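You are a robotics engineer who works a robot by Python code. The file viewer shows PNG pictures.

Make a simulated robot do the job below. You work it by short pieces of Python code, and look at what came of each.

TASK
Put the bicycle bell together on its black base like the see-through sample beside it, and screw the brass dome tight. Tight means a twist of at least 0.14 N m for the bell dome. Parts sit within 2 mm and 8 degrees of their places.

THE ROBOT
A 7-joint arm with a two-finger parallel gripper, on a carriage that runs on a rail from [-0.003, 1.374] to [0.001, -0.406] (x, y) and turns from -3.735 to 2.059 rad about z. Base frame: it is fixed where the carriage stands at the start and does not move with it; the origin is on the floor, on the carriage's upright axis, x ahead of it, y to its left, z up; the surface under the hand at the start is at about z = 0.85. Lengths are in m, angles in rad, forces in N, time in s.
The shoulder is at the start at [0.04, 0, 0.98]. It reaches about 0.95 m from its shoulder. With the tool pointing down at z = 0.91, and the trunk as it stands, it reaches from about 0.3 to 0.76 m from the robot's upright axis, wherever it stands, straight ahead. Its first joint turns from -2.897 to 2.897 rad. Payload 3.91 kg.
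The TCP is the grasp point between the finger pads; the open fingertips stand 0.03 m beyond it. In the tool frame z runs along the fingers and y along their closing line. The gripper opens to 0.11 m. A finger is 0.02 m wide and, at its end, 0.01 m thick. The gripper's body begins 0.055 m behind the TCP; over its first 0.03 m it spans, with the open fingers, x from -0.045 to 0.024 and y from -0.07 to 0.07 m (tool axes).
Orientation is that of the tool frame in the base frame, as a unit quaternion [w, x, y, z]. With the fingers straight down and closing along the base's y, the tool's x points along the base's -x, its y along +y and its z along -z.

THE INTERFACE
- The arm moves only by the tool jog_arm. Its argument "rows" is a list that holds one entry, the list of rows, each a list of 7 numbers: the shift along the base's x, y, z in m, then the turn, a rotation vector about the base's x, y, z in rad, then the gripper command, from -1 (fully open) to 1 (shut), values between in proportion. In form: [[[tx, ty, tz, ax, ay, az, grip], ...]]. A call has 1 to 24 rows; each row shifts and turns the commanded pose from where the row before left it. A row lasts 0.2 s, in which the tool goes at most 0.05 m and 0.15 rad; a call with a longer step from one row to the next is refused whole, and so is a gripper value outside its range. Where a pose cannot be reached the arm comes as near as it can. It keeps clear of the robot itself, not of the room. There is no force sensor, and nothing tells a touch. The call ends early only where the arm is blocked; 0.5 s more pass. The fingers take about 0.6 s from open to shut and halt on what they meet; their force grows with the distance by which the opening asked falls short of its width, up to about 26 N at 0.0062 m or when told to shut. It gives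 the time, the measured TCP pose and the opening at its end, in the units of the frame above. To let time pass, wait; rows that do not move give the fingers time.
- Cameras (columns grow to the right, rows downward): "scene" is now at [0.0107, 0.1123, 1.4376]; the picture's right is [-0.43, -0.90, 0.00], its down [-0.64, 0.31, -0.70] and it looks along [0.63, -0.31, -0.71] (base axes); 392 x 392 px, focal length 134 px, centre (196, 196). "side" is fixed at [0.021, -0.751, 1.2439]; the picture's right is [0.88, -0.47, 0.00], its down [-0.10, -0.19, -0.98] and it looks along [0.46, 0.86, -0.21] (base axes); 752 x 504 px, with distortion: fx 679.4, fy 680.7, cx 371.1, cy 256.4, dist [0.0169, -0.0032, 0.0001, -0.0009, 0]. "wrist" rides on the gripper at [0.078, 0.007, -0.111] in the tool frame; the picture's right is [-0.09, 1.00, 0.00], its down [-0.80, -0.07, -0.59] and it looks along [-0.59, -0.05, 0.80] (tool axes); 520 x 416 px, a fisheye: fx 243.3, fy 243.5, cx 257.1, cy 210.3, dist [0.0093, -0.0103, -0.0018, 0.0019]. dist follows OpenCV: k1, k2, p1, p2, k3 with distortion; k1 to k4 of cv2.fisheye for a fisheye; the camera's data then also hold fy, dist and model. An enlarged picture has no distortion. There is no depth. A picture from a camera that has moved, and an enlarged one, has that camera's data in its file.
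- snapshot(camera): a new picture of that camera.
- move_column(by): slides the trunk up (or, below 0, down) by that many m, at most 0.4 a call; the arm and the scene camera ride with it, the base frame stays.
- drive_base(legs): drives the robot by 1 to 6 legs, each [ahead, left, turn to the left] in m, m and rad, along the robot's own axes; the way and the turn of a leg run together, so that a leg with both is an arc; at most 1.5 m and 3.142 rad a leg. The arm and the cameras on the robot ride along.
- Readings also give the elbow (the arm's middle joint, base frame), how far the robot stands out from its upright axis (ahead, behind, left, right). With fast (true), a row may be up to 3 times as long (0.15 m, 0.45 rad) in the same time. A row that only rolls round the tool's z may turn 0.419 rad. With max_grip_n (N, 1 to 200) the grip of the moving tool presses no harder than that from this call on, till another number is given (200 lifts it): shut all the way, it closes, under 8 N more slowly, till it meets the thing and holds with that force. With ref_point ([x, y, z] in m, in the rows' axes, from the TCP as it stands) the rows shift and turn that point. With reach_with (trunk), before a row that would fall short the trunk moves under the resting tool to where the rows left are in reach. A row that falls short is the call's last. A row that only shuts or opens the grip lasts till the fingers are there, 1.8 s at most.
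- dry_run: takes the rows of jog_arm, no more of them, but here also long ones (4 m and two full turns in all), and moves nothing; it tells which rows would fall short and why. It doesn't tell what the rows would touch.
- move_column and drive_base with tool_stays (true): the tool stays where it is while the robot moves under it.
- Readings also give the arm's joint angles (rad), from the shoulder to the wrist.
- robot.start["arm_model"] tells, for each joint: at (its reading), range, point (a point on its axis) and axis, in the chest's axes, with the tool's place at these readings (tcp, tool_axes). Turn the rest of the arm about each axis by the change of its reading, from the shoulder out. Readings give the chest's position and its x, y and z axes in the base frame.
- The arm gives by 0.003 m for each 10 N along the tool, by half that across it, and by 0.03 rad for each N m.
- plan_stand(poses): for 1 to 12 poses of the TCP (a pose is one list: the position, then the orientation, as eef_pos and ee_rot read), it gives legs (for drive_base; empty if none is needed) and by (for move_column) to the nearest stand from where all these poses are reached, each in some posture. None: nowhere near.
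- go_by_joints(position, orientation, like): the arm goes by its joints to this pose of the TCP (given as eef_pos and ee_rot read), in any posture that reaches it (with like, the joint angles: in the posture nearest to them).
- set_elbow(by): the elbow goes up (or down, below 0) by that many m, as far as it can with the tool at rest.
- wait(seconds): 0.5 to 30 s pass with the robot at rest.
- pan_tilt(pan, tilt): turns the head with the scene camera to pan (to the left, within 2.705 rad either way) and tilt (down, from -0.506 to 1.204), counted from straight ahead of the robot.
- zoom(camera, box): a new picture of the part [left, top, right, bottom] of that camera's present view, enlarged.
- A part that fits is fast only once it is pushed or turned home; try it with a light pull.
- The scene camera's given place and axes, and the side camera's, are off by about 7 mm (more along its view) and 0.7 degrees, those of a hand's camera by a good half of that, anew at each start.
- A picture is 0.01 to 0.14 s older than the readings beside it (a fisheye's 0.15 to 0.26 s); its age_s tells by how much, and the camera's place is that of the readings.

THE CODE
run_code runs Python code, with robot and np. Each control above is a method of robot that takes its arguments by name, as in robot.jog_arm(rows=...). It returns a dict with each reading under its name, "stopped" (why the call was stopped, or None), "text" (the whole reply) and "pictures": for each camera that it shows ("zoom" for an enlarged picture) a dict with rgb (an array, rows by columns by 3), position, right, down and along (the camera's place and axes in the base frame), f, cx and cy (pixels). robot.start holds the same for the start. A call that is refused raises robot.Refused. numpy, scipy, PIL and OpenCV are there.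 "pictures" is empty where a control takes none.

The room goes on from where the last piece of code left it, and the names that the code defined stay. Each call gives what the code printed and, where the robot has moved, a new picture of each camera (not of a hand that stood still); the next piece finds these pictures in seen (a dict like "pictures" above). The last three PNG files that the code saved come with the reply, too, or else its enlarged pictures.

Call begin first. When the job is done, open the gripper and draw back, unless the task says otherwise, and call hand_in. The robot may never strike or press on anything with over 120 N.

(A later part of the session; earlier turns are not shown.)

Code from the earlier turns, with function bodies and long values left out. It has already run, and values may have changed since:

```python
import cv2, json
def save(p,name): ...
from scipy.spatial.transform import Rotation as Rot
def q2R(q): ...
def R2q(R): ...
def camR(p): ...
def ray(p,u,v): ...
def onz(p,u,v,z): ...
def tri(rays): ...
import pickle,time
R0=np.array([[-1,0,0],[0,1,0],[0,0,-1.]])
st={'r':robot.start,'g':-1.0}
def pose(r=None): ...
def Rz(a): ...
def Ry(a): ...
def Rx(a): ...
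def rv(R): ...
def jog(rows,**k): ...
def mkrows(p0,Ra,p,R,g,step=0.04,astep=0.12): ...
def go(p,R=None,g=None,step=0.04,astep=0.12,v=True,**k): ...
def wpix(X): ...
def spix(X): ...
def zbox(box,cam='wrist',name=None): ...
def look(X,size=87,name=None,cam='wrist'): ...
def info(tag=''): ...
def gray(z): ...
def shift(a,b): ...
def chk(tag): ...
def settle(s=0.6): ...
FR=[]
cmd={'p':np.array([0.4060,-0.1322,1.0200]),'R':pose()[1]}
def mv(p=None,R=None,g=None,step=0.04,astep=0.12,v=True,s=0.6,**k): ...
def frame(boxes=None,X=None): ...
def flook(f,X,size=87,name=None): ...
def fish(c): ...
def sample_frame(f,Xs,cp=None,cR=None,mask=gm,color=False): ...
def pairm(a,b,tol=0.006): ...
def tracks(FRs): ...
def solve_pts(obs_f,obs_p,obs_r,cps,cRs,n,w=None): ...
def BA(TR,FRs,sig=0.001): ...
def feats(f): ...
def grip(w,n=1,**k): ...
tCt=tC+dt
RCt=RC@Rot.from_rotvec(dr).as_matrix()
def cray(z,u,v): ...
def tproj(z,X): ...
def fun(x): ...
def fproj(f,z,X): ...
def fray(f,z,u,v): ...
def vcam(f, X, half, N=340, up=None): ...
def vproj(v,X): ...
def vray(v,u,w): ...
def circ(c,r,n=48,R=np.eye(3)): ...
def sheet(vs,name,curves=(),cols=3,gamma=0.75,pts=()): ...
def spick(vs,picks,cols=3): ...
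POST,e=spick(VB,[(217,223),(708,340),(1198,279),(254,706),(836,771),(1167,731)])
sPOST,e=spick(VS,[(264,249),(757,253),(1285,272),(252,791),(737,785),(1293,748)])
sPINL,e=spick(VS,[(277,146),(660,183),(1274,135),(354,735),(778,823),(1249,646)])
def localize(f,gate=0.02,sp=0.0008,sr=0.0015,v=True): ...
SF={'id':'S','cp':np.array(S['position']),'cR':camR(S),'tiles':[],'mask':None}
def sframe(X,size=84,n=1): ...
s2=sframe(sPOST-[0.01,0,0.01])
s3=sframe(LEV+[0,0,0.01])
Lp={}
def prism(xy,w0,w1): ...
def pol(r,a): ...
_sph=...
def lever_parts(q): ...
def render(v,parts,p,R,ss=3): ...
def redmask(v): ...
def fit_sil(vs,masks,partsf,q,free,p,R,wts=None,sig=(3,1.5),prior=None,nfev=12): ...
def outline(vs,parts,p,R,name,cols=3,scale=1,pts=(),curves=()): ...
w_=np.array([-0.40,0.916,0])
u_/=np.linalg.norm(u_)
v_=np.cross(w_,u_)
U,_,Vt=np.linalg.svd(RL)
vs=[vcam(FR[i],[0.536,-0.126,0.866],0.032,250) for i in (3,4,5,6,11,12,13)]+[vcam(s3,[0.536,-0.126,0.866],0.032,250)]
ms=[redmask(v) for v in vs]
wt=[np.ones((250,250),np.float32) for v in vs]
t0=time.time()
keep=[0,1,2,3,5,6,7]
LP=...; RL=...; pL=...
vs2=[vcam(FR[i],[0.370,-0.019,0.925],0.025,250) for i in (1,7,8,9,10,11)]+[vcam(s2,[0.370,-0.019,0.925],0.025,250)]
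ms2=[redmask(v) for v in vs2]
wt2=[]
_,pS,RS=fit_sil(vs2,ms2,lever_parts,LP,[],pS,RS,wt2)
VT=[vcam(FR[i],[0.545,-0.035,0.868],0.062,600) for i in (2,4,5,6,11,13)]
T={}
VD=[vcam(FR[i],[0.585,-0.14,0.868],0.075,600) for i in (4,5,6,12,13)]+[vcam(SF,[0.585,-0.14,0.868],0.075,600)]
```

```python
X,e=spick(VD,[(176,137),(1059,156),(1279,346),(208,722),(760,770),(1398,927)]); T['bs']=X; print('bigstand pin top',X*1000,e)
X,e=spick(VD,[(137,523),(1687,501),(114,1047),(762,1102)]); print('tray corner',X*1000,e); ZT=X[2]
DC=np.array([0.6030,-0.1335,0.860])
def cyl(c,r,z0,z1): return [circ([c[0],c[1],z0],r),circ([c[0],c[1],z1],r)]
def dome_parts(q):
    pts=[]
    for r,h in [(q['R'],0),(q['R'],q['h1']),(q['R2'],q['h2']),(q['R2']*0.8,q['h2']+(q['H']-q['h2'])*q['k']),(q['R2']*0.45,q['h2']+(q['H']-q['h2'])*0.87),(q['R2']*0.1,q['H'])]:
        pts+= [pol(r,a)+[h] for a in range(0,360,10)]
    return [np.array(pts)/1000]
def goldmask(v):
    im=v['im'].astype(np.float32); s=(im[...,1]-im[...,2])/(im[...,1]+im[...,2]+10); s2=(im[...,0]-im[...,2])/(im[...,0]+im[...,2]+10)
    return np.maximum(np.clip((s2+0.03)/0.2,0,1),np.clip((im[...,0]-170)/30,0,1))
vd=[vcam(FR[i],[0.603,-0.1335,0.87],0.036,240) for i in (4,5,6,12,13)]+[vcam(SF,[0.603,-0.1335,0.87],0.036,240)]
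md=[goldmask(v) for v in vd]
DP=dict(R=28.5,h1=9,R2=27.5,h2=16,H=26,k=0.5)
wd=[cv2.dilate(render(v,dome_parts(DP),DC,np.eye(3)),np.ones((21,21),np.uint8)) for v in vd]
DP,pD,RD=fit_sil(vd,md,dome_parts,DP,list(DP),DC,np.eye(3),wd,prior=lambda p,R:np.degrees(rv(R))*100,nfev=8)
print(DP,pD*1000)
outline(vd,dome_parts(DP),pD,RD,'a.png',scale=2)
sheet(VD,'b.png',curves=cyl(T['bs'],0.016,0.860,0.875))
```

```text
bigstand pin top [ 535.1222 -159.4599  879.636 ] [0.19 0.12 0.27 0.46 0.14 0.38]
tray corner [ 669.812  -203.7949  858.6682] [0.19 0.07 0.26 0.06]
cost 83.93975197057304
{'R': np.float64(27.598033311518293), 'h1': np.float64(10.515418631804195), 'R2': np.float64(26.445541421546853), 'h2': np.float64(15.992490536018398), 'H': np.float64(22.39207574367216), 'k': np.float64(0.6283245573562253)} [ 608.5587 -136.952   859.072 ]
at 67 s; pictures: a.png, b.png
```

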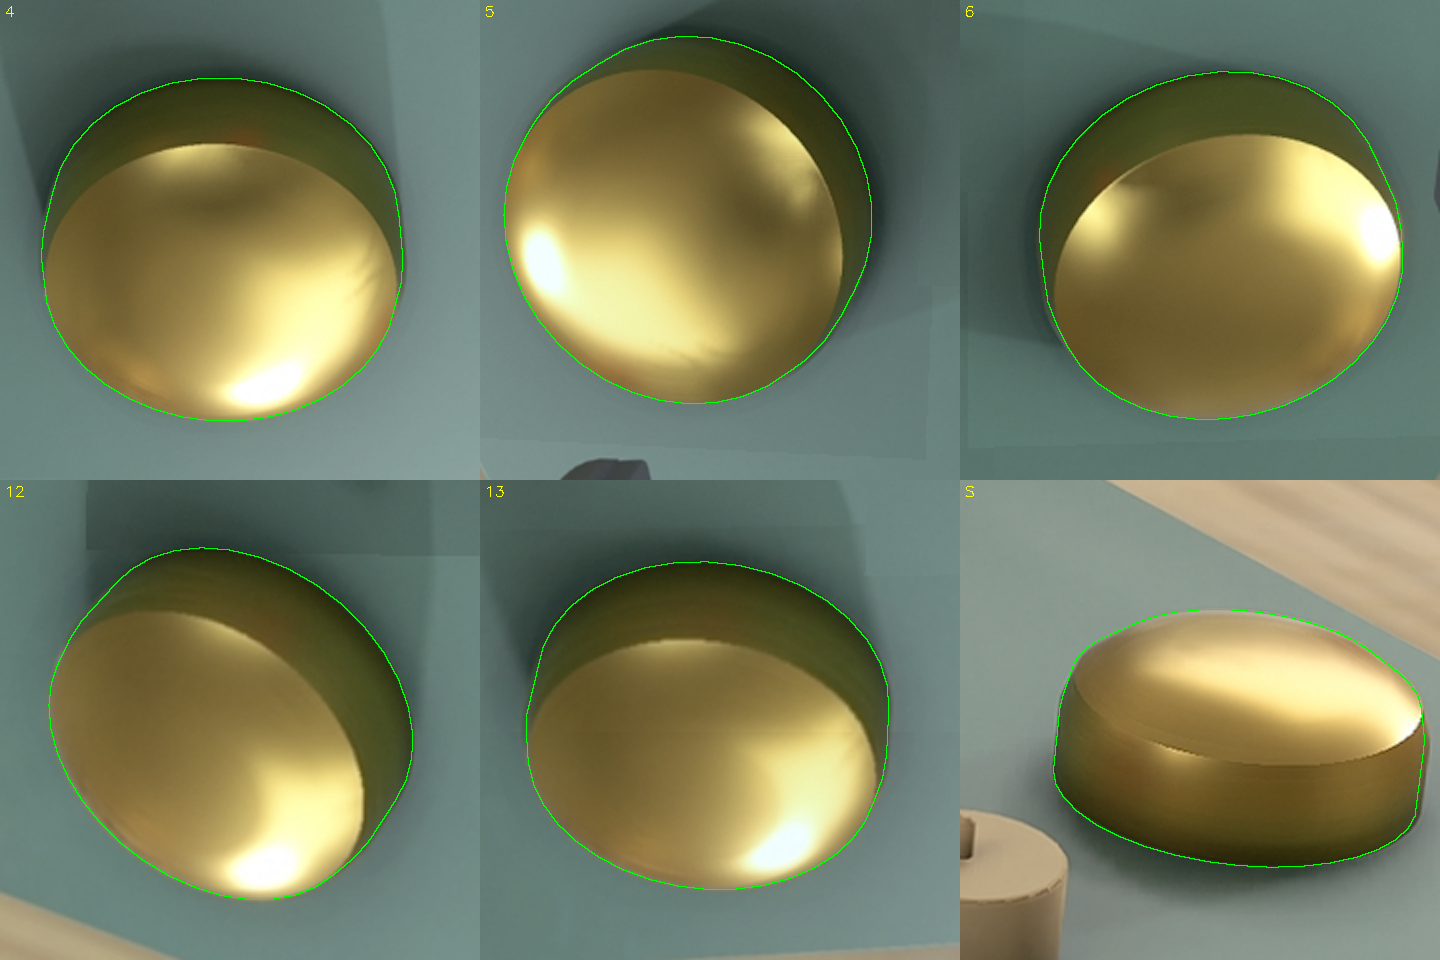

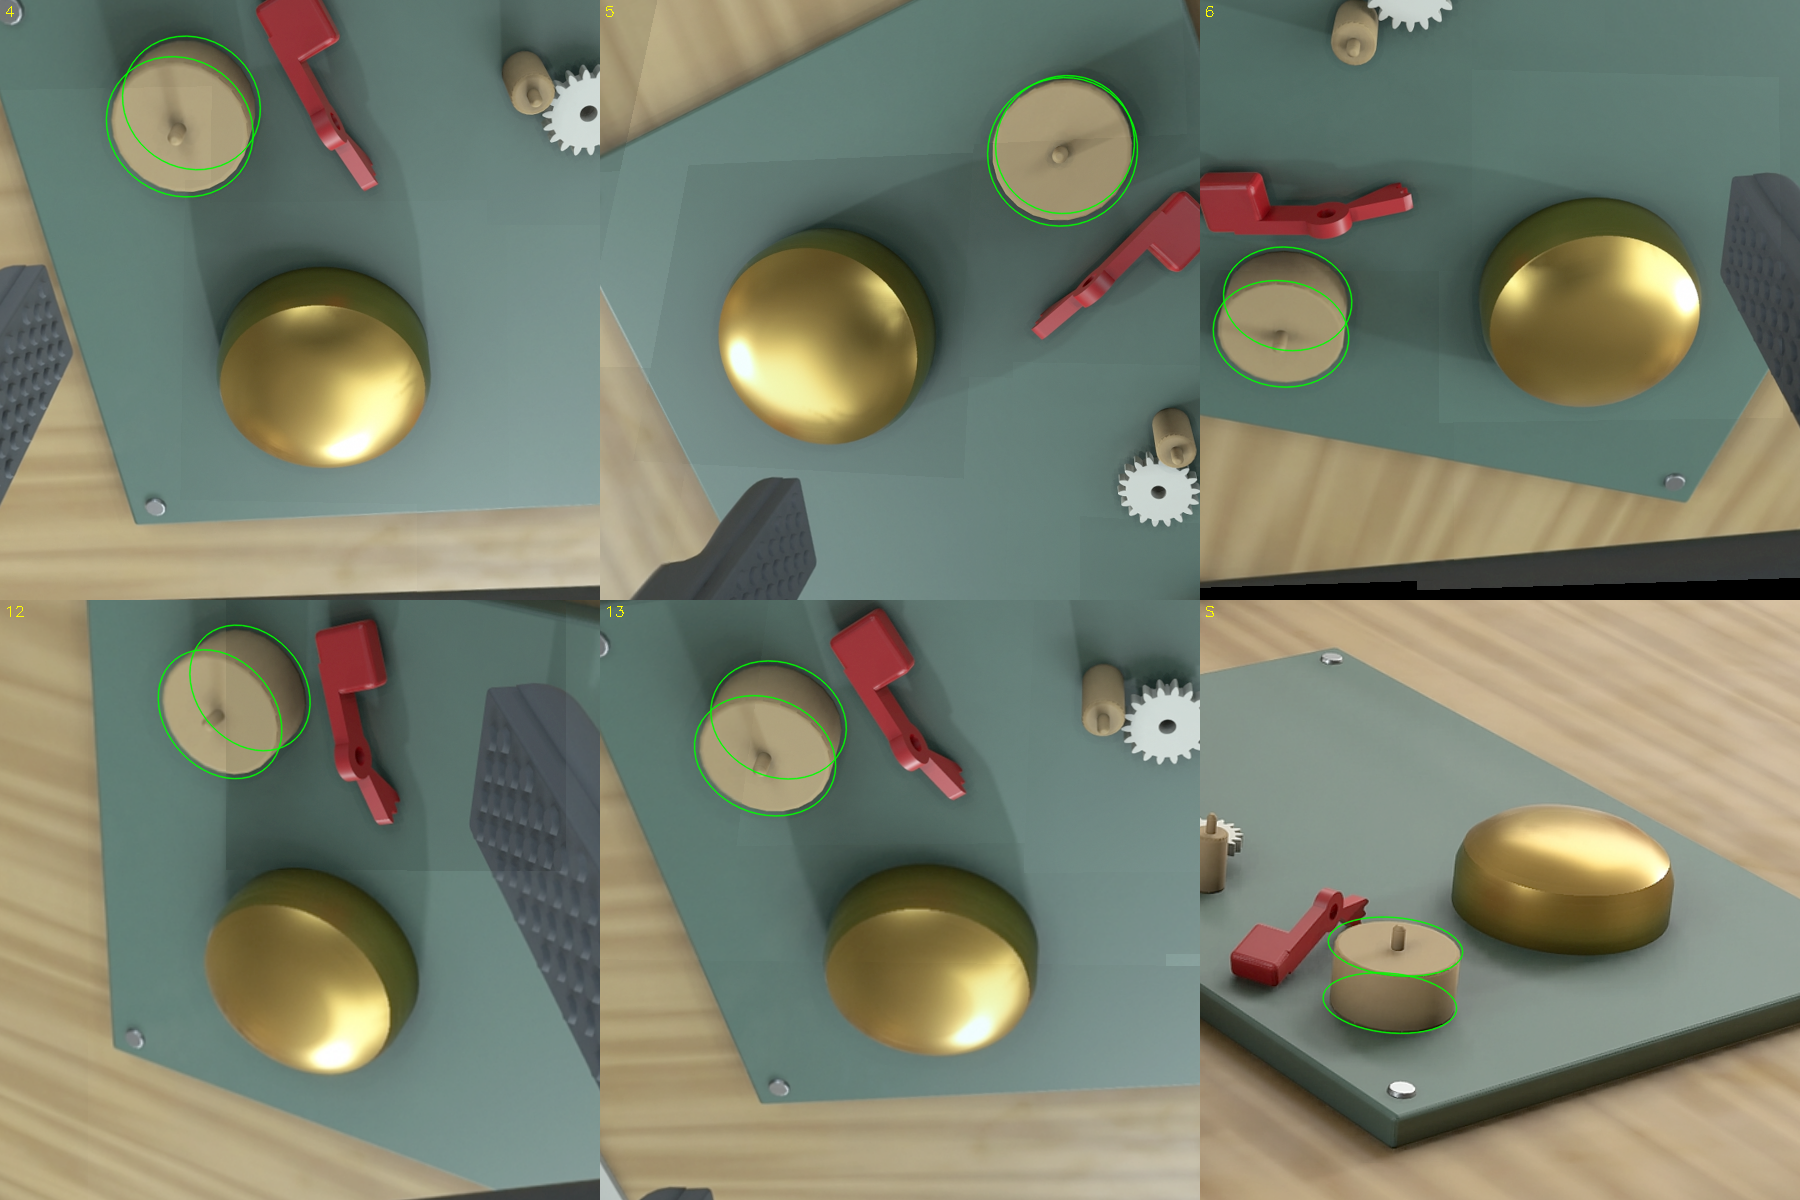

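```python
ZT=0.8595
gm2=np.full((416,520),255,np.uint8); cv2.fillPoly(gm2,[np.array([(0,416),(0,330),(75,310),(92,268),(260,260),(428,250),(440,300),(520,330),(520,416)])],0)
BX8=[[l,t,l+130,t+130] for t in (10,130) for l in (20,140,260,380)]
def where(boxes=None,v=False):
    f=frame(boxes or BX8); f['mask']=gm2; feats(f); localize(f,v=v)
    R=f['cR']@RCt.T; p=f['cp']-R@tCt; f['T']=(p,R)
    for t in f['tiles']: t.pop('g',None)
    return f
def perr(f,p,R,ref=np.zeros(3)):
    p1,R1=f['T']; return (p1+R1@ref)-(np.array(p)+R@ref), rv(R1@R.T)
TIP=np.array([0,0,0.03])
def nudge(dp,drv=np.zeros(3),ref=TIP,**k):
    R=Rot.from_rotvec(drv).as_matrix()@cmd['R']; p=cmd['p']+cmd['R']@ref+dp-R@ref
    return mv(p,R,v=False,**k)
def servo(p,R,tol=0.0004,n=4,ref=TIP,rtol=0.3,gain=1.0):
    for i in range(n+1):
        f=where(); e,er=perr(f,p,R,ref)
        print(' err mm',np.round(e*1000,2),'deg',np.round(np.degrees(er),2),'inl',f.get('ninl'),'read-vis',np.round((pose()[0]-f['T'][0])*1000,1))
        if (np.linalg.norm(e)<tol and np.degrees(np.linalg.norm(er))<rtol*2) or i==n: break
        nudge(-e*gain,-er if np.degrees(np.linalg.norm(er))>rtol else np.zeros(3),ref)
    return f
Rg=np.stack([RL[:,2],-RL[:,0],-RL[:,1]],1); print(np.linalg.det(Rg))
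tipL=np.array([0.0218,-0.0003,0.0153])
pg=pL+RL@tipL-Rg@TIP
print(pg,robot.dry_run(rows=[[list(pg+[0,0,0.05]-cmd['p'])+list(rv(Rg@cmd['R'].T))+[0.6],[0,0,-0.05,0,0,0,0.6]]])['text'])
mv(pg+[0,0,0.07],Rg,s=0); grip(0.019)
mv(pg+RL[:,1]*0.02,Rg)
f=servo(pg+RL[:,1]*0.02,Rg,n=5)
```

```text
1.0000000000000002
[ 0.5079 -0.1271  0.8936] every row is in reach
at [ 0.5078 -0.1252  0.9651] err mm [-0.1  1.9  1.5] rot err [-0.27  0.16 -0.17] w 0.0197 t 69.4
width 0.0187
at [ 0.5028 -0.1254  0.9152] err mm [-0.6  3.7  2.2] rot err [-0.3   0.15  0.08] w 0.0187 t 72.1
 err mm [-0.16  3.22  1.96] deg [-0.3   0.09  0.24] inl 33 read-vis [-0.5  0.4  0.2]
 err mm [ 0.63 -0.59 -0.65] deg [ 0.07 -0.03 -0.07] inl 32 read-vis [-0.5  0.4  0.2]
 err mm [-0.23 -0.19  0.3 ] deg [ 0.1  -0.02 -0.08] inl 31 read-vis [-0.2  0.3  0.8]
 err mm [-0.95 -0.38 -0.43] deg [ 0.08  0.01 -0.07] inl 36 read-vis [0.4 1.3 0.3]
 err mm [ 0.32  0.14 -0.26] deg [-0.02 -0.03 -0.07] inl 31 read-vis [ 0.  -0.1 -0.8]
 err mm [-0.26 -0.12 -0.14] deg [-0.01 -0.04 -0.09] inl 28 read-vis [ 0.7  0.1 -0.9]
at 77 s; pictures: scene, wrist, side, 368_zoom.png, 369_zoom.png, 370_zoom.png
```

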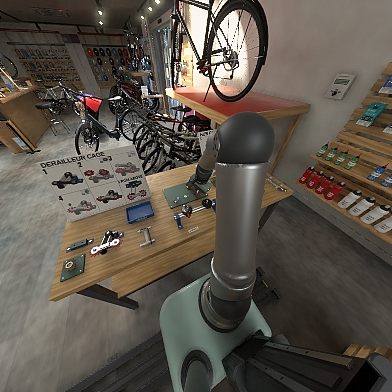

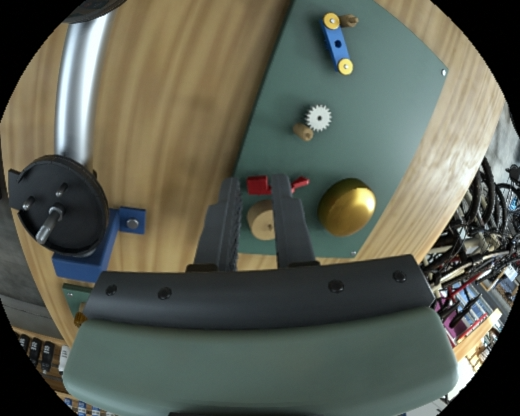

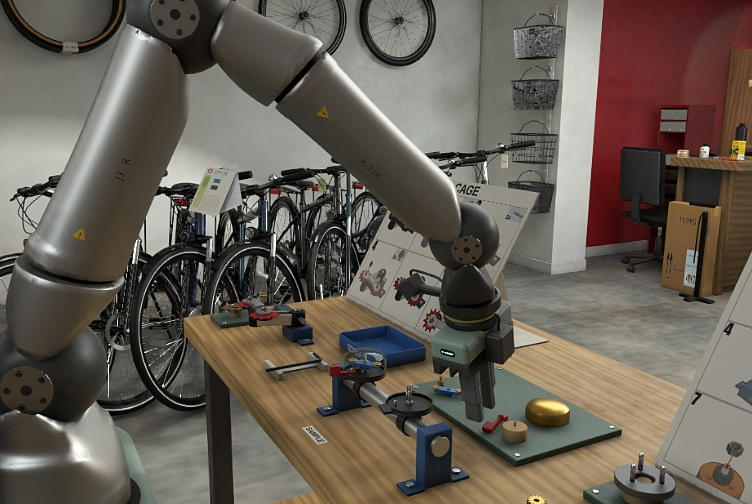

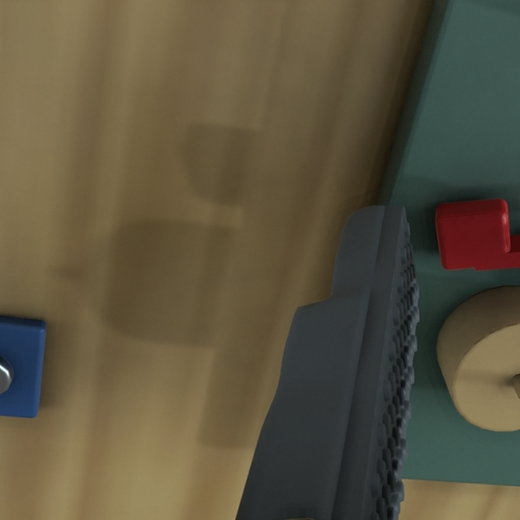

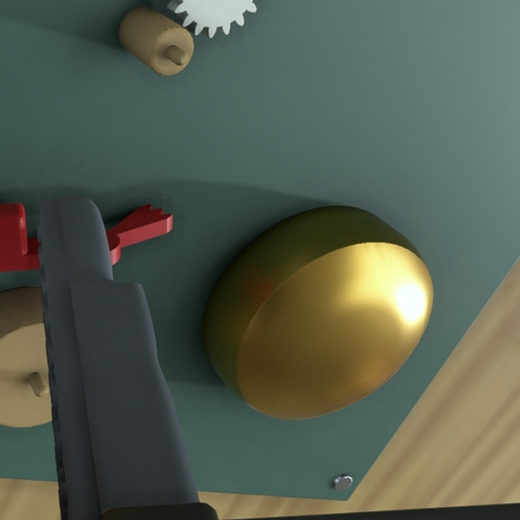

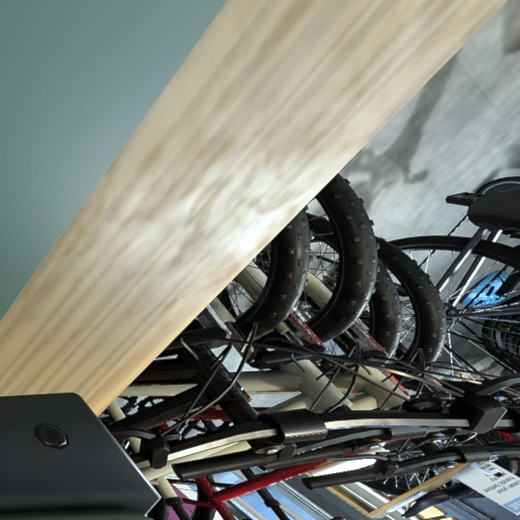

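```python
def finger_curves(p,R,w):
    out=[]
    for s in (-1,1):
        y0=s*w/2; y1=s*(w/2+0.008)
        c=[[0.01,y0,0.01],[0.01,y0,0.0295],[-0.01,y0,0.0295],[-0.01,y0,0.01],[-0.01,y0,0.0295],[-0.01,y1,0.0295],[0.01,y1,0.0295],[0.01,y0,0.0295]]
        out.append(np.array(c)@R.T+p)
    return out
def show(f,X,parts=None,p=None,R=None,half=0.03,name='a.png',curves=(),pts=(),N=520,fing=False):
    X=np.array(X); flook(f,X,87); sf=sframe(X,84); f['side']=sf
    vs=[vcam(f,X,half,N),vcam(sf,X,half,N)]
    cv=list(curves)+(finger_curves(*f['T'],st['r']['width']) if fing else [])
    if parts is None: sheet(vs,name,cols=2,curves=cv,pts=pts)
    else: outline(vs,parts,p,R,name,cols=2,curves=cv,pts=pts)
    return vs
nudge(-RL[:,1]*0.013,step=0.004); f=servo(pg+RL[:,1]*0.007,Rg,n=3,tol=0.0006)
show(f,pL+RL@[0.012,0,0.005],lever_parts(LP),pL,RL,fing=True)
```

```text
err mm [ 0.51 -2.14  0.24] deg [ 0.05 -0.07 -0.08] inl 17 read-vis [-0.5  1.3  0.8]
 err mm [-0.79 -0.38  0.14] deg [ 0.07 -0.12 -0.04] inl 14 read-vis [-0.5  1.1  0.3]
 err mm [-0.28  0.99  0.52] deg [-0.07 -0.09 -0.11] inl 20 read-vis [-0.3 -0.1 -0.1]
 err mm [-0.31  0.97  0.48] deg [-0.05 -0.08 -0.12] inl 18 read-vis [-0.2 -0.1 -0.1]
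at 82 s; pictures: scene, wrist, side, a.png
```

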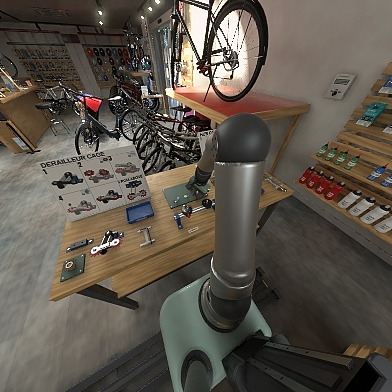

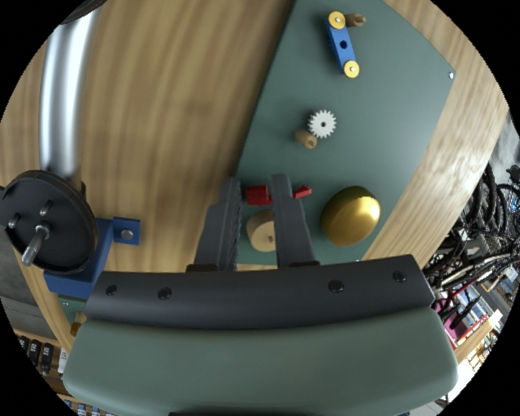

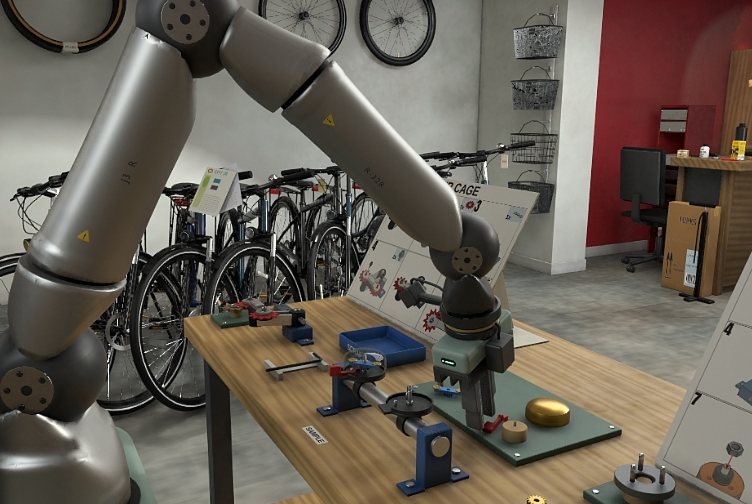

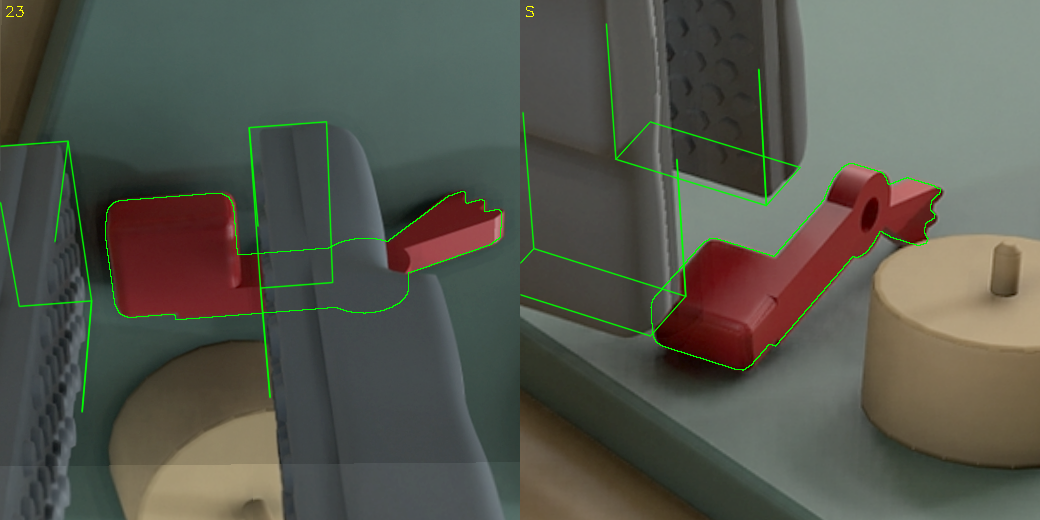

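```python
def servo2(p,R,up,tol=0.0004,n=4,ref=TIP,rtol=0.3,gain=1.0,f=None,step=0.003):
    up=np.array(up,float)
    for i in range(n+1):
        if f is None: f=where()
        e,er=perr(f,p,R,ref)
        print(' err mm',np.round(e*1000,2),'deg',np.round(np.degrees(er),2),'inl',f.get('ninl'),'q',f['q'],'vis-cmd',np.round((f['T'][0]-cmd['p'])*1000,1))
        if (np.linalg.norm(e)<tol and np.degrees(np.linalg.norm(er))<rtol*2) or i==n: break
        nudge(up-e*gain,-er if np.degrees(np.linalg.norm(er))>rtol else np.zeros(3),ref,s=0)
        nudge(-up,ref=ref,step=step); f=None
    return f
f=servo2(pg+RL[:,1]*0.007,Rg,RL[:,1]*0.012,n=4,tol=0.0003,f=f)
sheet([vcam(f,pL+RL@[0.012,0,0.005],0.03,300)],'a.png',cols=1)
```

```text
err mm [-0.31  0.97  0.48] deg [-0.05 -0.08 -0.12] inl 18 q [0.386 0.342 0.056 2.011 0.265 0.625 0.614] vis-cmd [-1.3  1.8  2.3]
 err mm [-0.64 -1.36 -1.51] deg [ 0.04 -0.12 -0.1 ] inl 19 q [0.389 0.346 0.054 2.011 0.269 0.621 0.606] vis-cmd [-1.9  0.4  0.8]
 err mm [0.71 0.08 0.7 ] deg [ 0.03 -0.04 -0.09] inl 19 q [0.384 0.344 0.051 2.007 0.267 0.627 0.613] vis-cmd [-1.2  0.5  1.5]
 err mm [-0.49 -0.97  0.03] deg [ 0.05 -0.04 -0.09] inl 18 q [0.386 0.342 0.051 2.011 0.269 0.625 0.607] vis-cmd [-1.7 -0.5  1.5]
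 err mm [-0.42  0.05  0.5 ] deg [ 0.03 -0.09 -0.08] inl 21 q [0.382 0.342 0.049 2.011 0.269 0.625 0.609] vis-cmd [-2.1 -0.5  2. ]
at 92 s; pictures: scene, wrist, side, a.png
```

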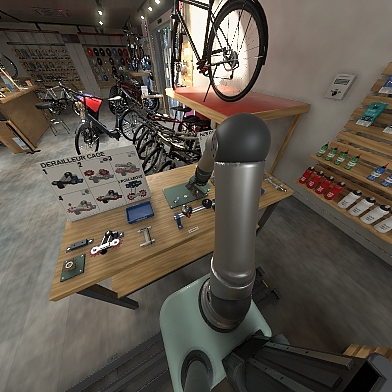

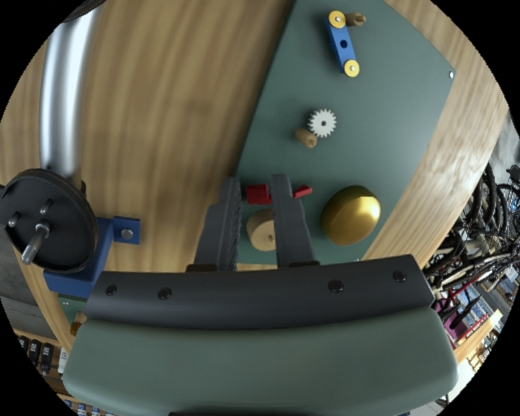

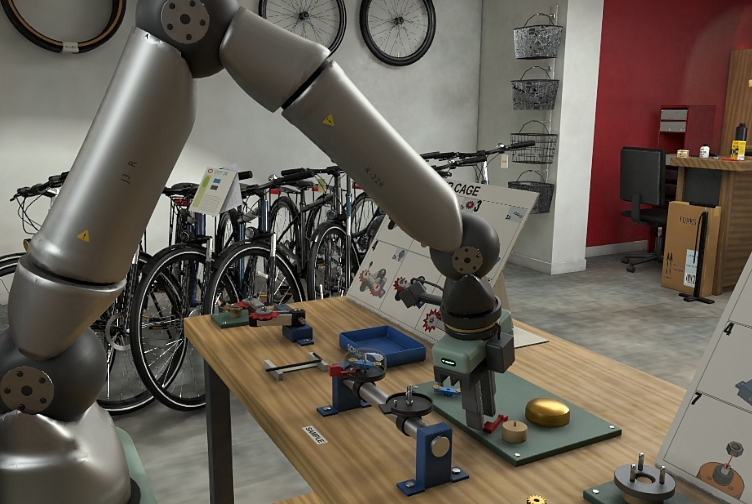

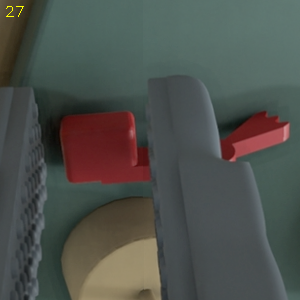

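```python
nudge(-RL[:,1]*0.0068+RL[:,2]*0.0003,step=0.0025); f=where(); e,er=perr(f,pg,Rg,TIP); print('err in lever u,v,w',RL.T@e*1000,np.degrees(er))
show(f,pL+RL@[0.012,0,0.005],lever_parts(LP),pL,RL,fing=True)
```

```text
err in lever u,v,w [0.2187 0.9885 1.5216] [ 0.0246 -0.1084 -0.0562]
at 94 s; pictures: scene, wrist, side, a.png
```

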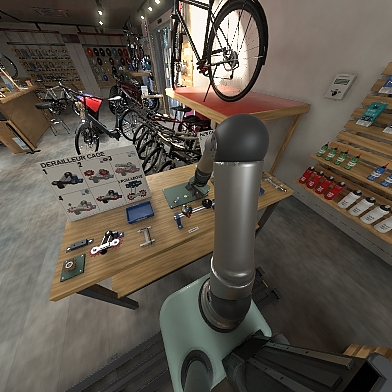

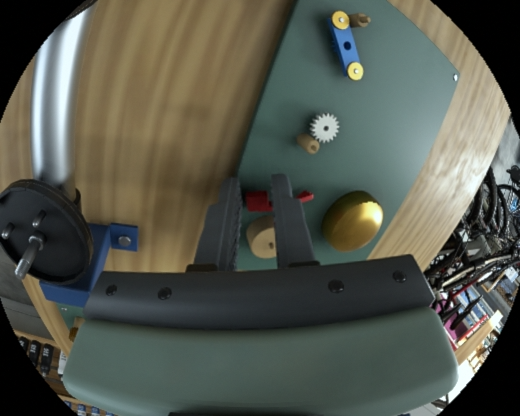

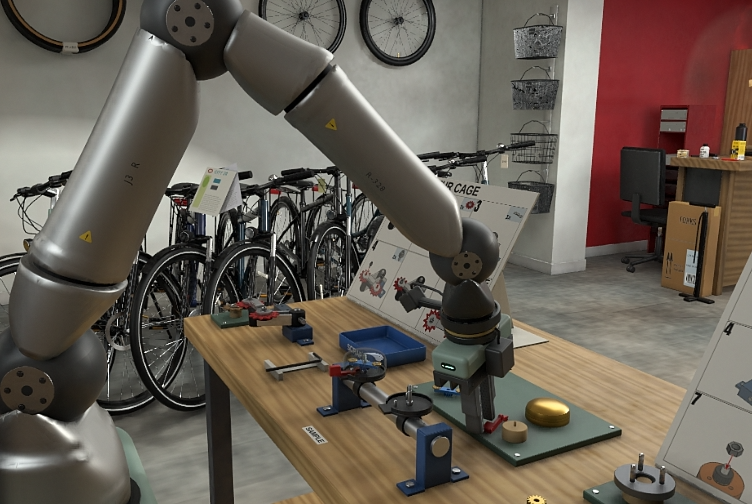

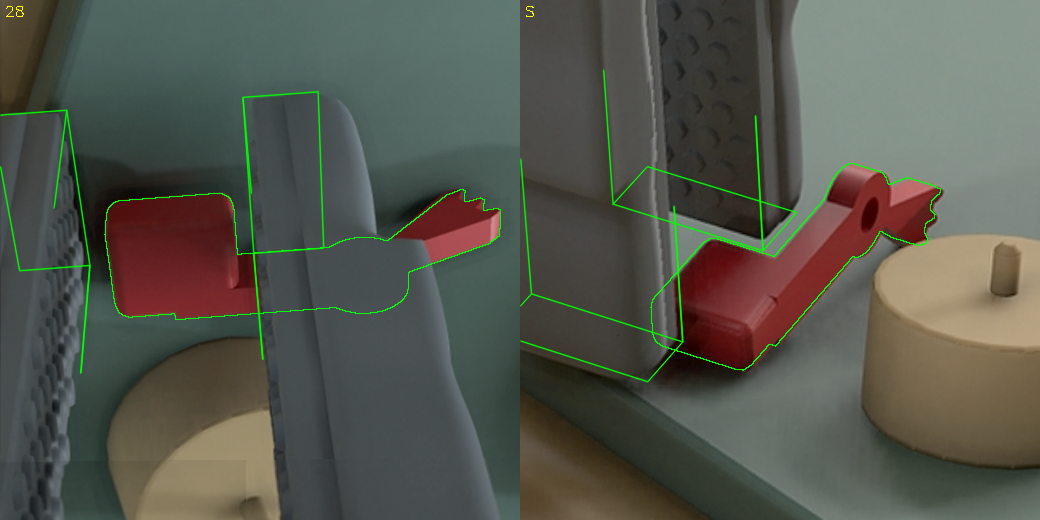

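```python
nudge(-RL[:,1]*0.0015-RL[:,2]*0.001,step=0.0025); f=where(); e,er=perr(f,pg,Rg,TIP); print('err in lever u,v,w',RL.T@e*1000,np.degrees(er), (f['T'][0]-cmd['p'])*1000)
show(f,pL+RL@[0.012,0,0.005],lever_parts(LP),pL,RL,fing=True)
```

```text
err in lever u,v,w [-0.511  -0.4682  0.3245] [-0.0025 -0.0556 -0.0638] [-1.8141  0.5619  2.4752]
at 95 s; pictures: scene, wrist, side, a.png
```

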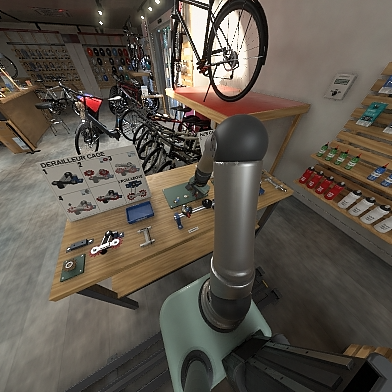

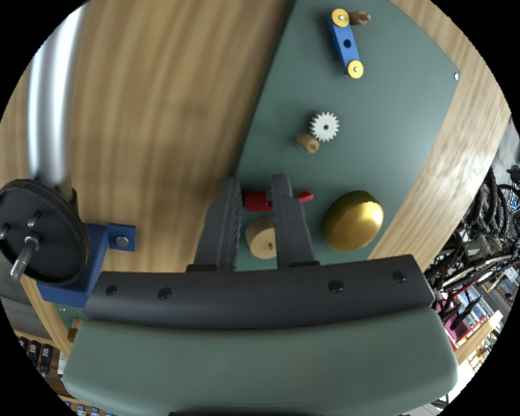

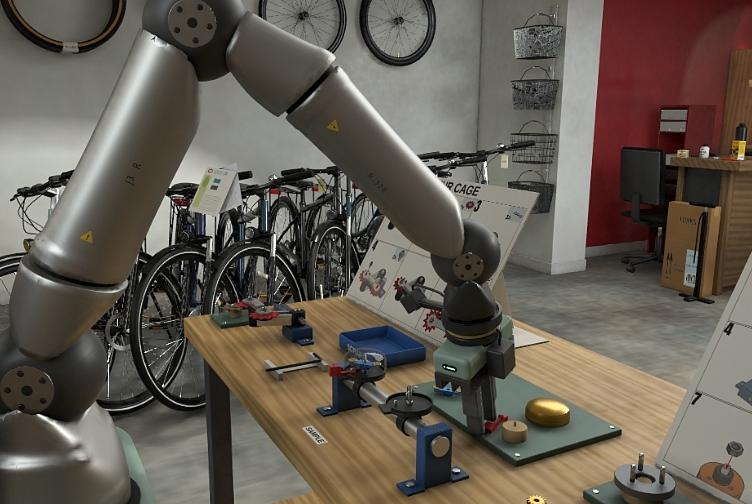

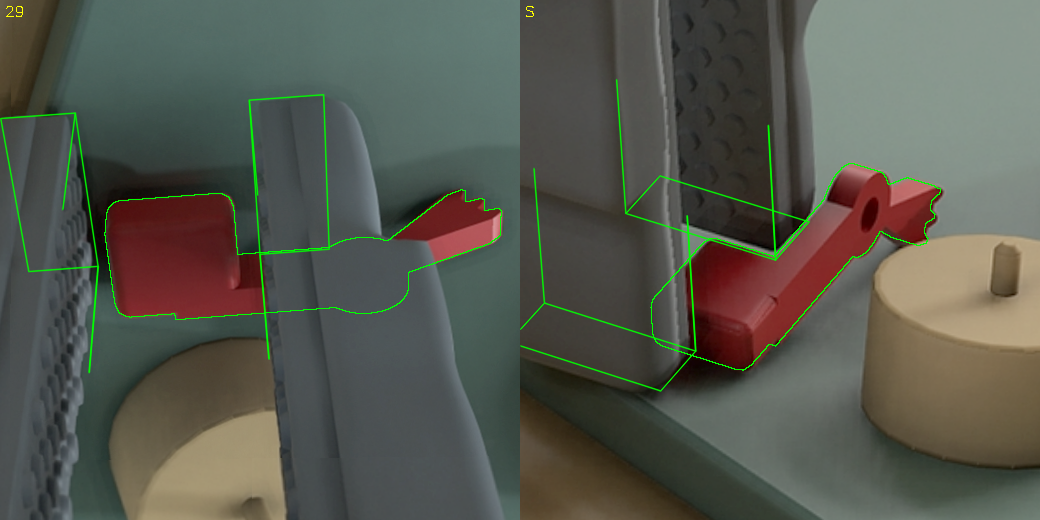

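```python
grip(0.0,max_grip_n=7); settle(0.5); print(st['r']['width'])
f0=where(); HL=(f0['T'][1].T@(pL-f0['T'][0]),f0['T'][1].T@RL)
def held(f,H): p,R=f['T']; return p+R@H[0],R@H[1]
nudge(np.array([0,0,0.008]),step=0.003); f=where(); p_,R_=held(f,HL)
show(f,p_+R_@[0.012,0,0.005],lever_parts(LP),p_,R_); print(st['r']['width'])
```

```text
width 0.014
0.014
0.014
at 98 s; pictures: scene, wrist, side, a.png
```

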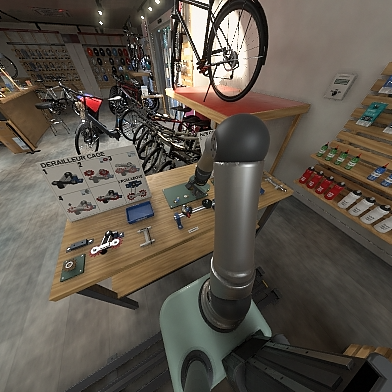

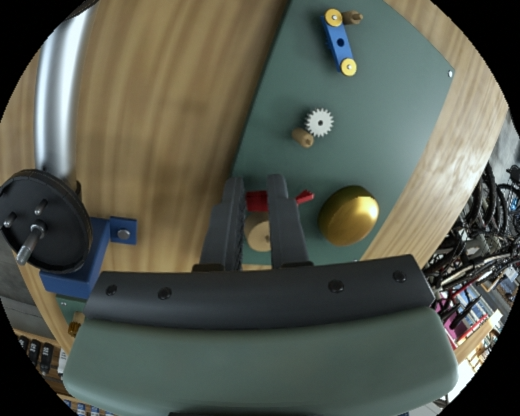

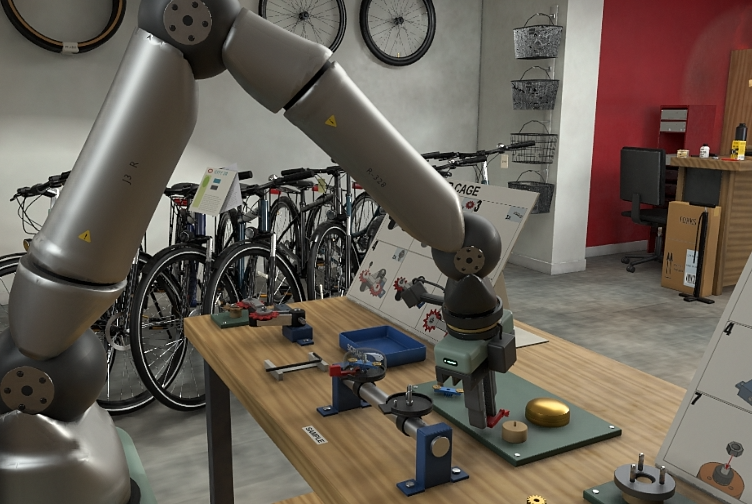

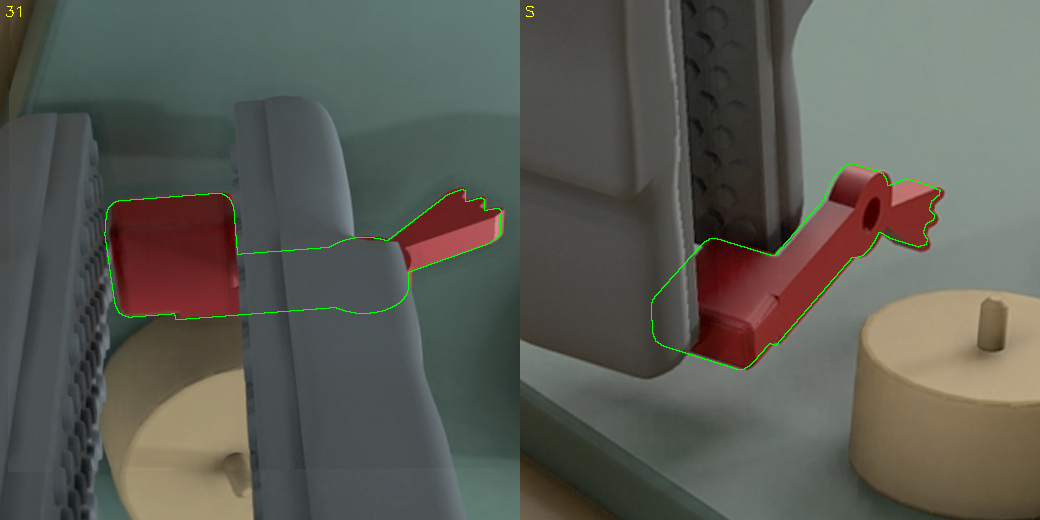

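```python
def boxpts(x,y,z,n=7): return np.array([[a,b,c] for a in np.linspace(*x,n) for b in np.linspace(*y,2*n) for c in np.linspace(*z,n)])
def hand_pts(w):
    return {'fing':np.vstack([boxpts((-.01,.01),(w/2,w/2+.011),(0,.03)),boxpts((-.01,.01),(-w/2-.011,-w/2),(0,.03))]),'body':boxpts((-.045,.024),(-.07,.07),(-.085,-.055)),'body2':boxpts((-.05,.04),(-.07,.07),(-.14,-.085)),'wrist':boxpts((-.06,.06),(-.06,.06),(-.26,-.14))}
OBS={'dome':(pD[:2],0.028,0.882),'bs':(T['bs'][:2],0.015,0.880),'gs':(T['gs'][:2],0.005,0.880),'rs':(T['rs'][:2],0.005,0.881),'rot':(T['rot'][:2],0.023,0.871),'sample':(sPOST[:2],0.045,0.95),'base':(POST[:2],0.04,0.946)}
def clear(p,R,w):
    for n,pts in hand_pts(w).items():
        Wp=pts@R.T+p; o={k:round(float(np.min(np.hypot(np.maximum(np.linalg.norm(Wp[:,:2]-c,axis=1)-r,0),np.maximum(Wp[:,2]-z,0))))*1000) for k,(c,r,z) in OBS.items()}
        print(n,'tray',round((Wp[:,2].min()-ZT)*1000,1),o)
uh=RL[:,0]*[1,1,0]; uh/=np.linalg.norm(uh)
yaw_now=np.degrees(np.arctan2(-RL[1,2],-RL[0,2])); print(yaw_now)
Rroll=Rot.from_rotvec(-np.radians(55)*uh).as_matrix()
Rp=Rz(150-yaw_now)@Rroll@Rg
allp=np.vstack(lever_parts(LP))@HL[1].T+HL[0]
ctr=HL[0]+HL[1]@[0.005,0,0]
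pp=np.array([0.642,-0.05,0])-Rp@ctr; pp[2]=ZT+0.0003-(allp@Rp.T)[:,2].min()
print(pp,[round(float(((P_@HL[1].T+HL[0])@Rp.T+pp)[:,2].min()*1000),2) for P_ in lever_parts(LP)],(Rp@HL[1]))
clear(pp,Rp,0.022)
def rowsfor(wps,g=None):
    p,R=cmd['p'],cmd['R']; o=[]
    for p1,R1 in wps: o.append(list(np.array(p1)-p)+list(rv(R1@R.T))+[st['g'] if g is None else g]); p,R=np.array(p1),R1
    return [[list(map(float,x)) for x in o]]
WP=[(cmd['p']+[0,0,0.08],cmd['R']),([0.57,-0.06,0.98],Rz(30)@R0),([0.59,-0.04,0.98],Rz(120)@R0),(pp+[0,0,0.06],Rp),(pp,Rp)]
print(robot.dry_run(rows=rowsfor(WP)))
```

```text
-65.90241567835098
[ 0.6442 -0.0245  0.8916] [862.56, 860.36, 860.3, 860.02, 862.94, 861.37, 859.8] [[ 0.6584 -0.566   0.4962]
 [ 0.7391  0.6107 -0.2841]
 [-0.1422  0.5538  0.8204]]
fing tray 4.2 {'dome': 59, 'bs': 133, 'gs': 96, 'rs': 93, 'rot': 70, 'sample': 180, 'base': 204}
body tray 15.8 {'dome': 90, 'bs': 115, 'gs': 53, 'rs': 22, 'rot': 21, 'sample': 83, 'base': 137}
body2 tray 28.3 {'dome': 119, 'bs': 136, 'gs': 76, 'rs': 24, 'rot': 34, 'sample': 61, 'base': 137}
wrist tray 52.0 {'dome': 175, 'bs': 187, 'gs': 129, 'rs': 66, 'rot': 71, 'sample': 65, 'base': 154}
{'stopped': None, 'text': 'every row is in reach', 'every row is in reach': '', 'pictures': {}}
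at 98 s; pictures: scene, wrist, side
```

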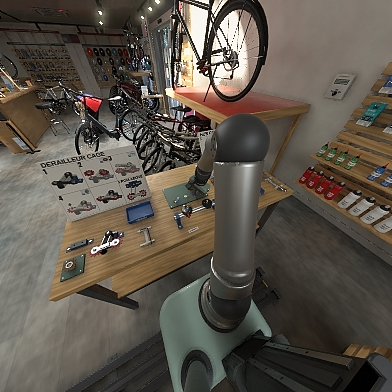

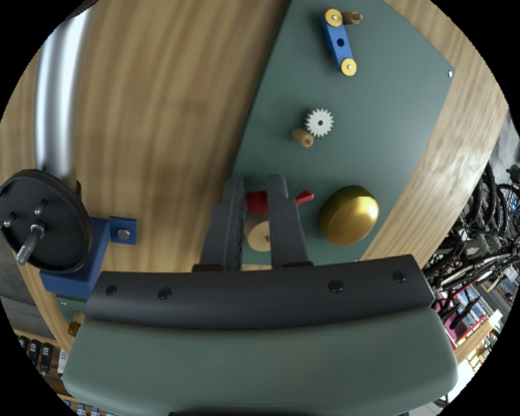

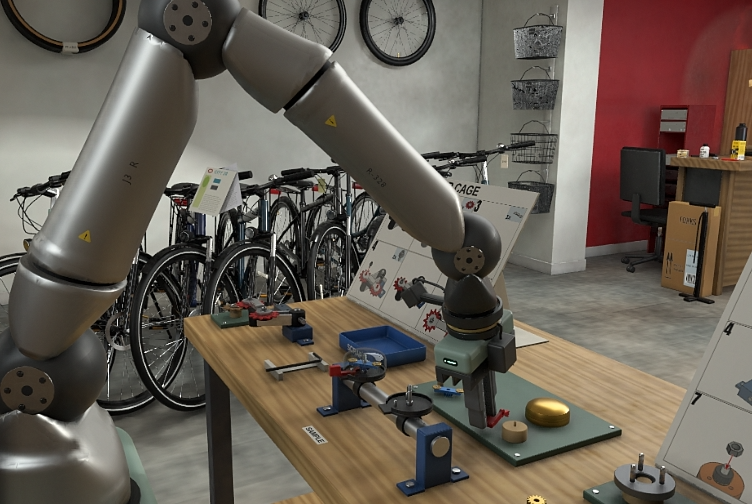

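```python
for p_,R_ in WP[:3]: mv(p_,R_,s=0,step=0.025,astep=0.1)
mv(*WP[3],step=0.02,astep=0.08); print(st['r']['text'])
f=where(v=True); p_,R_=held(f,HL); show(f,p_+R_@[0.012,0,0.005],lever_parts(LP),p_,R_,N=400)
```

```text
at [ 0.5096 -0.13    0.9813] err mm [-0.5 -2.9  2.5] rot err [-0.33  0.22  0.19] w 0.014 t 99.5
at [ 0.5681 -0.0613  0.9825] err mm [-1.9 -1.3  2.5] rot err [ 0.25 -0.05  0.13] w 0.014 t 103.3
at [ 0.5886 -0.0409  0.9823] err mm [-1.4 -0.9  2.3] rot err [ 0.11  0.2  -0.  ] w 0.014 t 106.9
at [ 0.6442 -0.026   0.9539] err mm [ 0.  -1.5  2.3] rot err [0.49 0.15 0.11] w 0.014 t 110.7
time: 110.7
eef_pos: [0.6442, -0.026, 0.9539]
ee_rot: [0.222, 0.837, -0.284, 0.413]
width: 0.014
joint angles: [0.005, 0.511, 0.258, 1.854, -1.524, 0.894, -1.171]
elbow: [0.258, 0.0075, 1.2951]
trunk travel left (down, up): [-0.425, 0.165]
robot x, y, heading: [-0.0026, 0.0019, -0.003]
stands out: [0.676, 0.209, 1.584, 0.616]
chest position: [-0.0001, 0.0012, 0.9805]
chest axes: [[1.0, 0.0, 0.0], [0.0, 1.0, 0.0], [0.0, 0.0, 1.0]]
head pan, tilt: [-0.45, 0.792]
loc: n 41 inl 30 med mrad 0.71 corr mm [-0.5 -0.6 -0.2] deg [-0.05  0.04 -0.  ]
at 111 s; pictures: scene, wrist, side, a.png
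```

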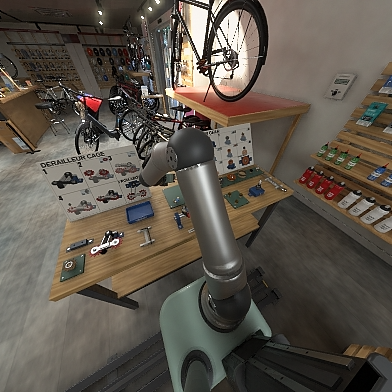

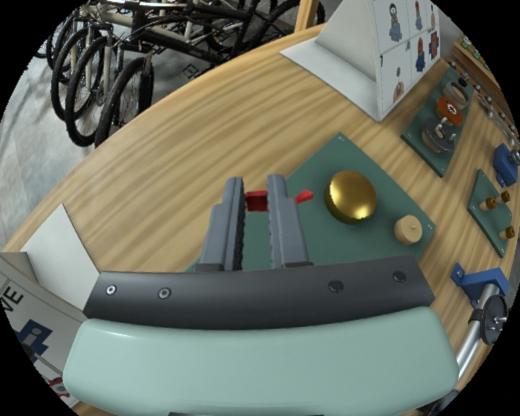

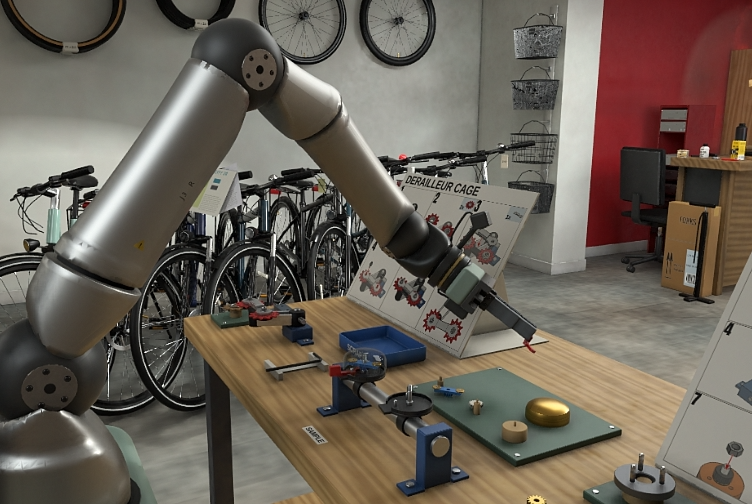

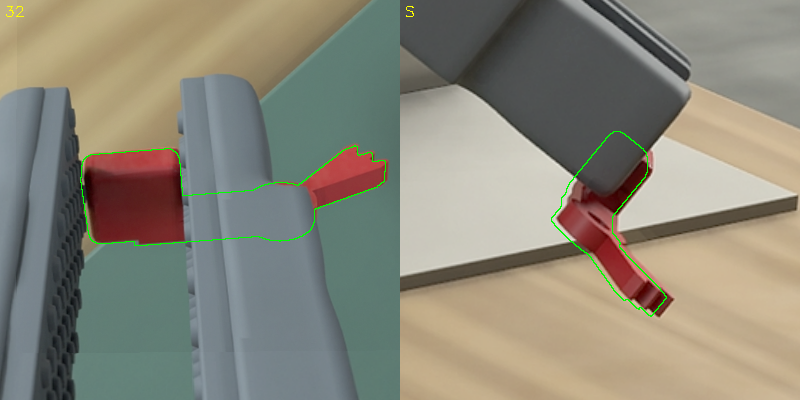

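```python
def lowest(f,H,parts): 
    p_,R_=held(f,H); return [round(float((P_@R_.T+p_)[:,2].min()-ZT)*1000,1) for P_ in parts]
mv(pp+[0,0,0.005],step=0.01); f=where(v=True); print(lowest(f,HL,lever_parts(LP)))
p_,R_=held(f,HL); show(f,p_+R_@[0.005,0,0.005],lever_parts(LP),p_,R_,N=400)
```

```text
at [ 0.6456 -0.0273  0.9002] err mm [ 1.4 -2.8  3.6] rot err [0.49 0.15 0.11] w 0.014 t 112.8
loc: n 23 inl 17 med mrad 0.82 corr mm [-0.2 -1.1  0.6] deg [ 0.01 -0.03 -0.13]
[11.8, 9.6, 9.6, 9.1, 12.1, 10.5, 8.9]
at 113 s; pictures: scene, wrist, side, a.png
```

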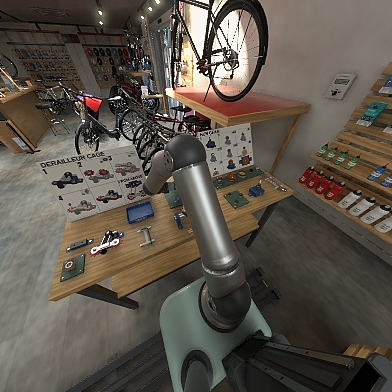

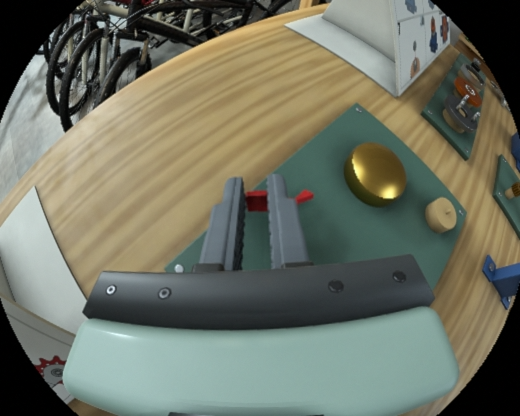

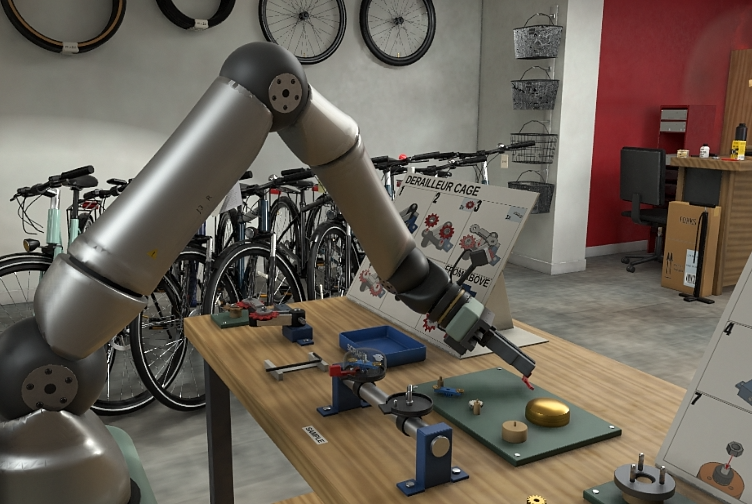

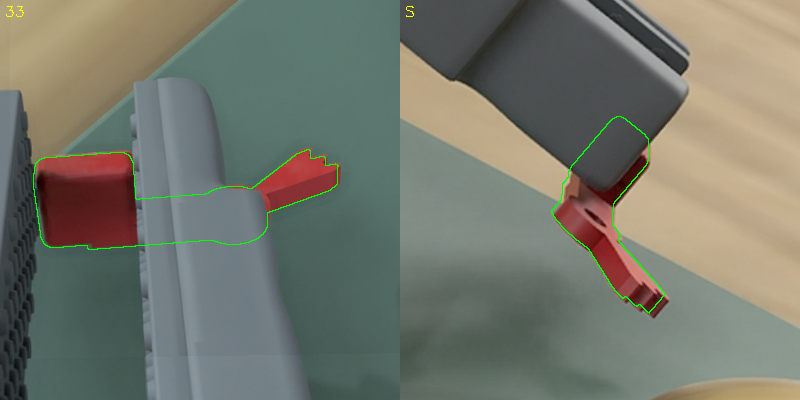

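```python
nudge(np.array([-0.004,0,-0.003]),s=0); nudge(np.array([0,0,-0.005]),step=0.002); f=where(v=True); print(lowest(f,HL,lever_parts(LP)),(f['T'][0]-cmd['p'])*1000)
p_,R_=held(f,HL); show(f,p_+R_@[0.005,0,0.005],lever_parts(LP),p_,R_,N=400)
```

```text
loc: n 29 inl 19 med mrad 1.1 corr mm [-0.6 -1.8 -0.5] deg [-0.03 -0.02 -0.1 ]
[3.4, 1.3, 1.2, 0.8, 3.7, 2.1, 0.5] [-0.6699 -2.1581  3.4936]
at 115 s; pictures: scene, wrist, side, a.png
```

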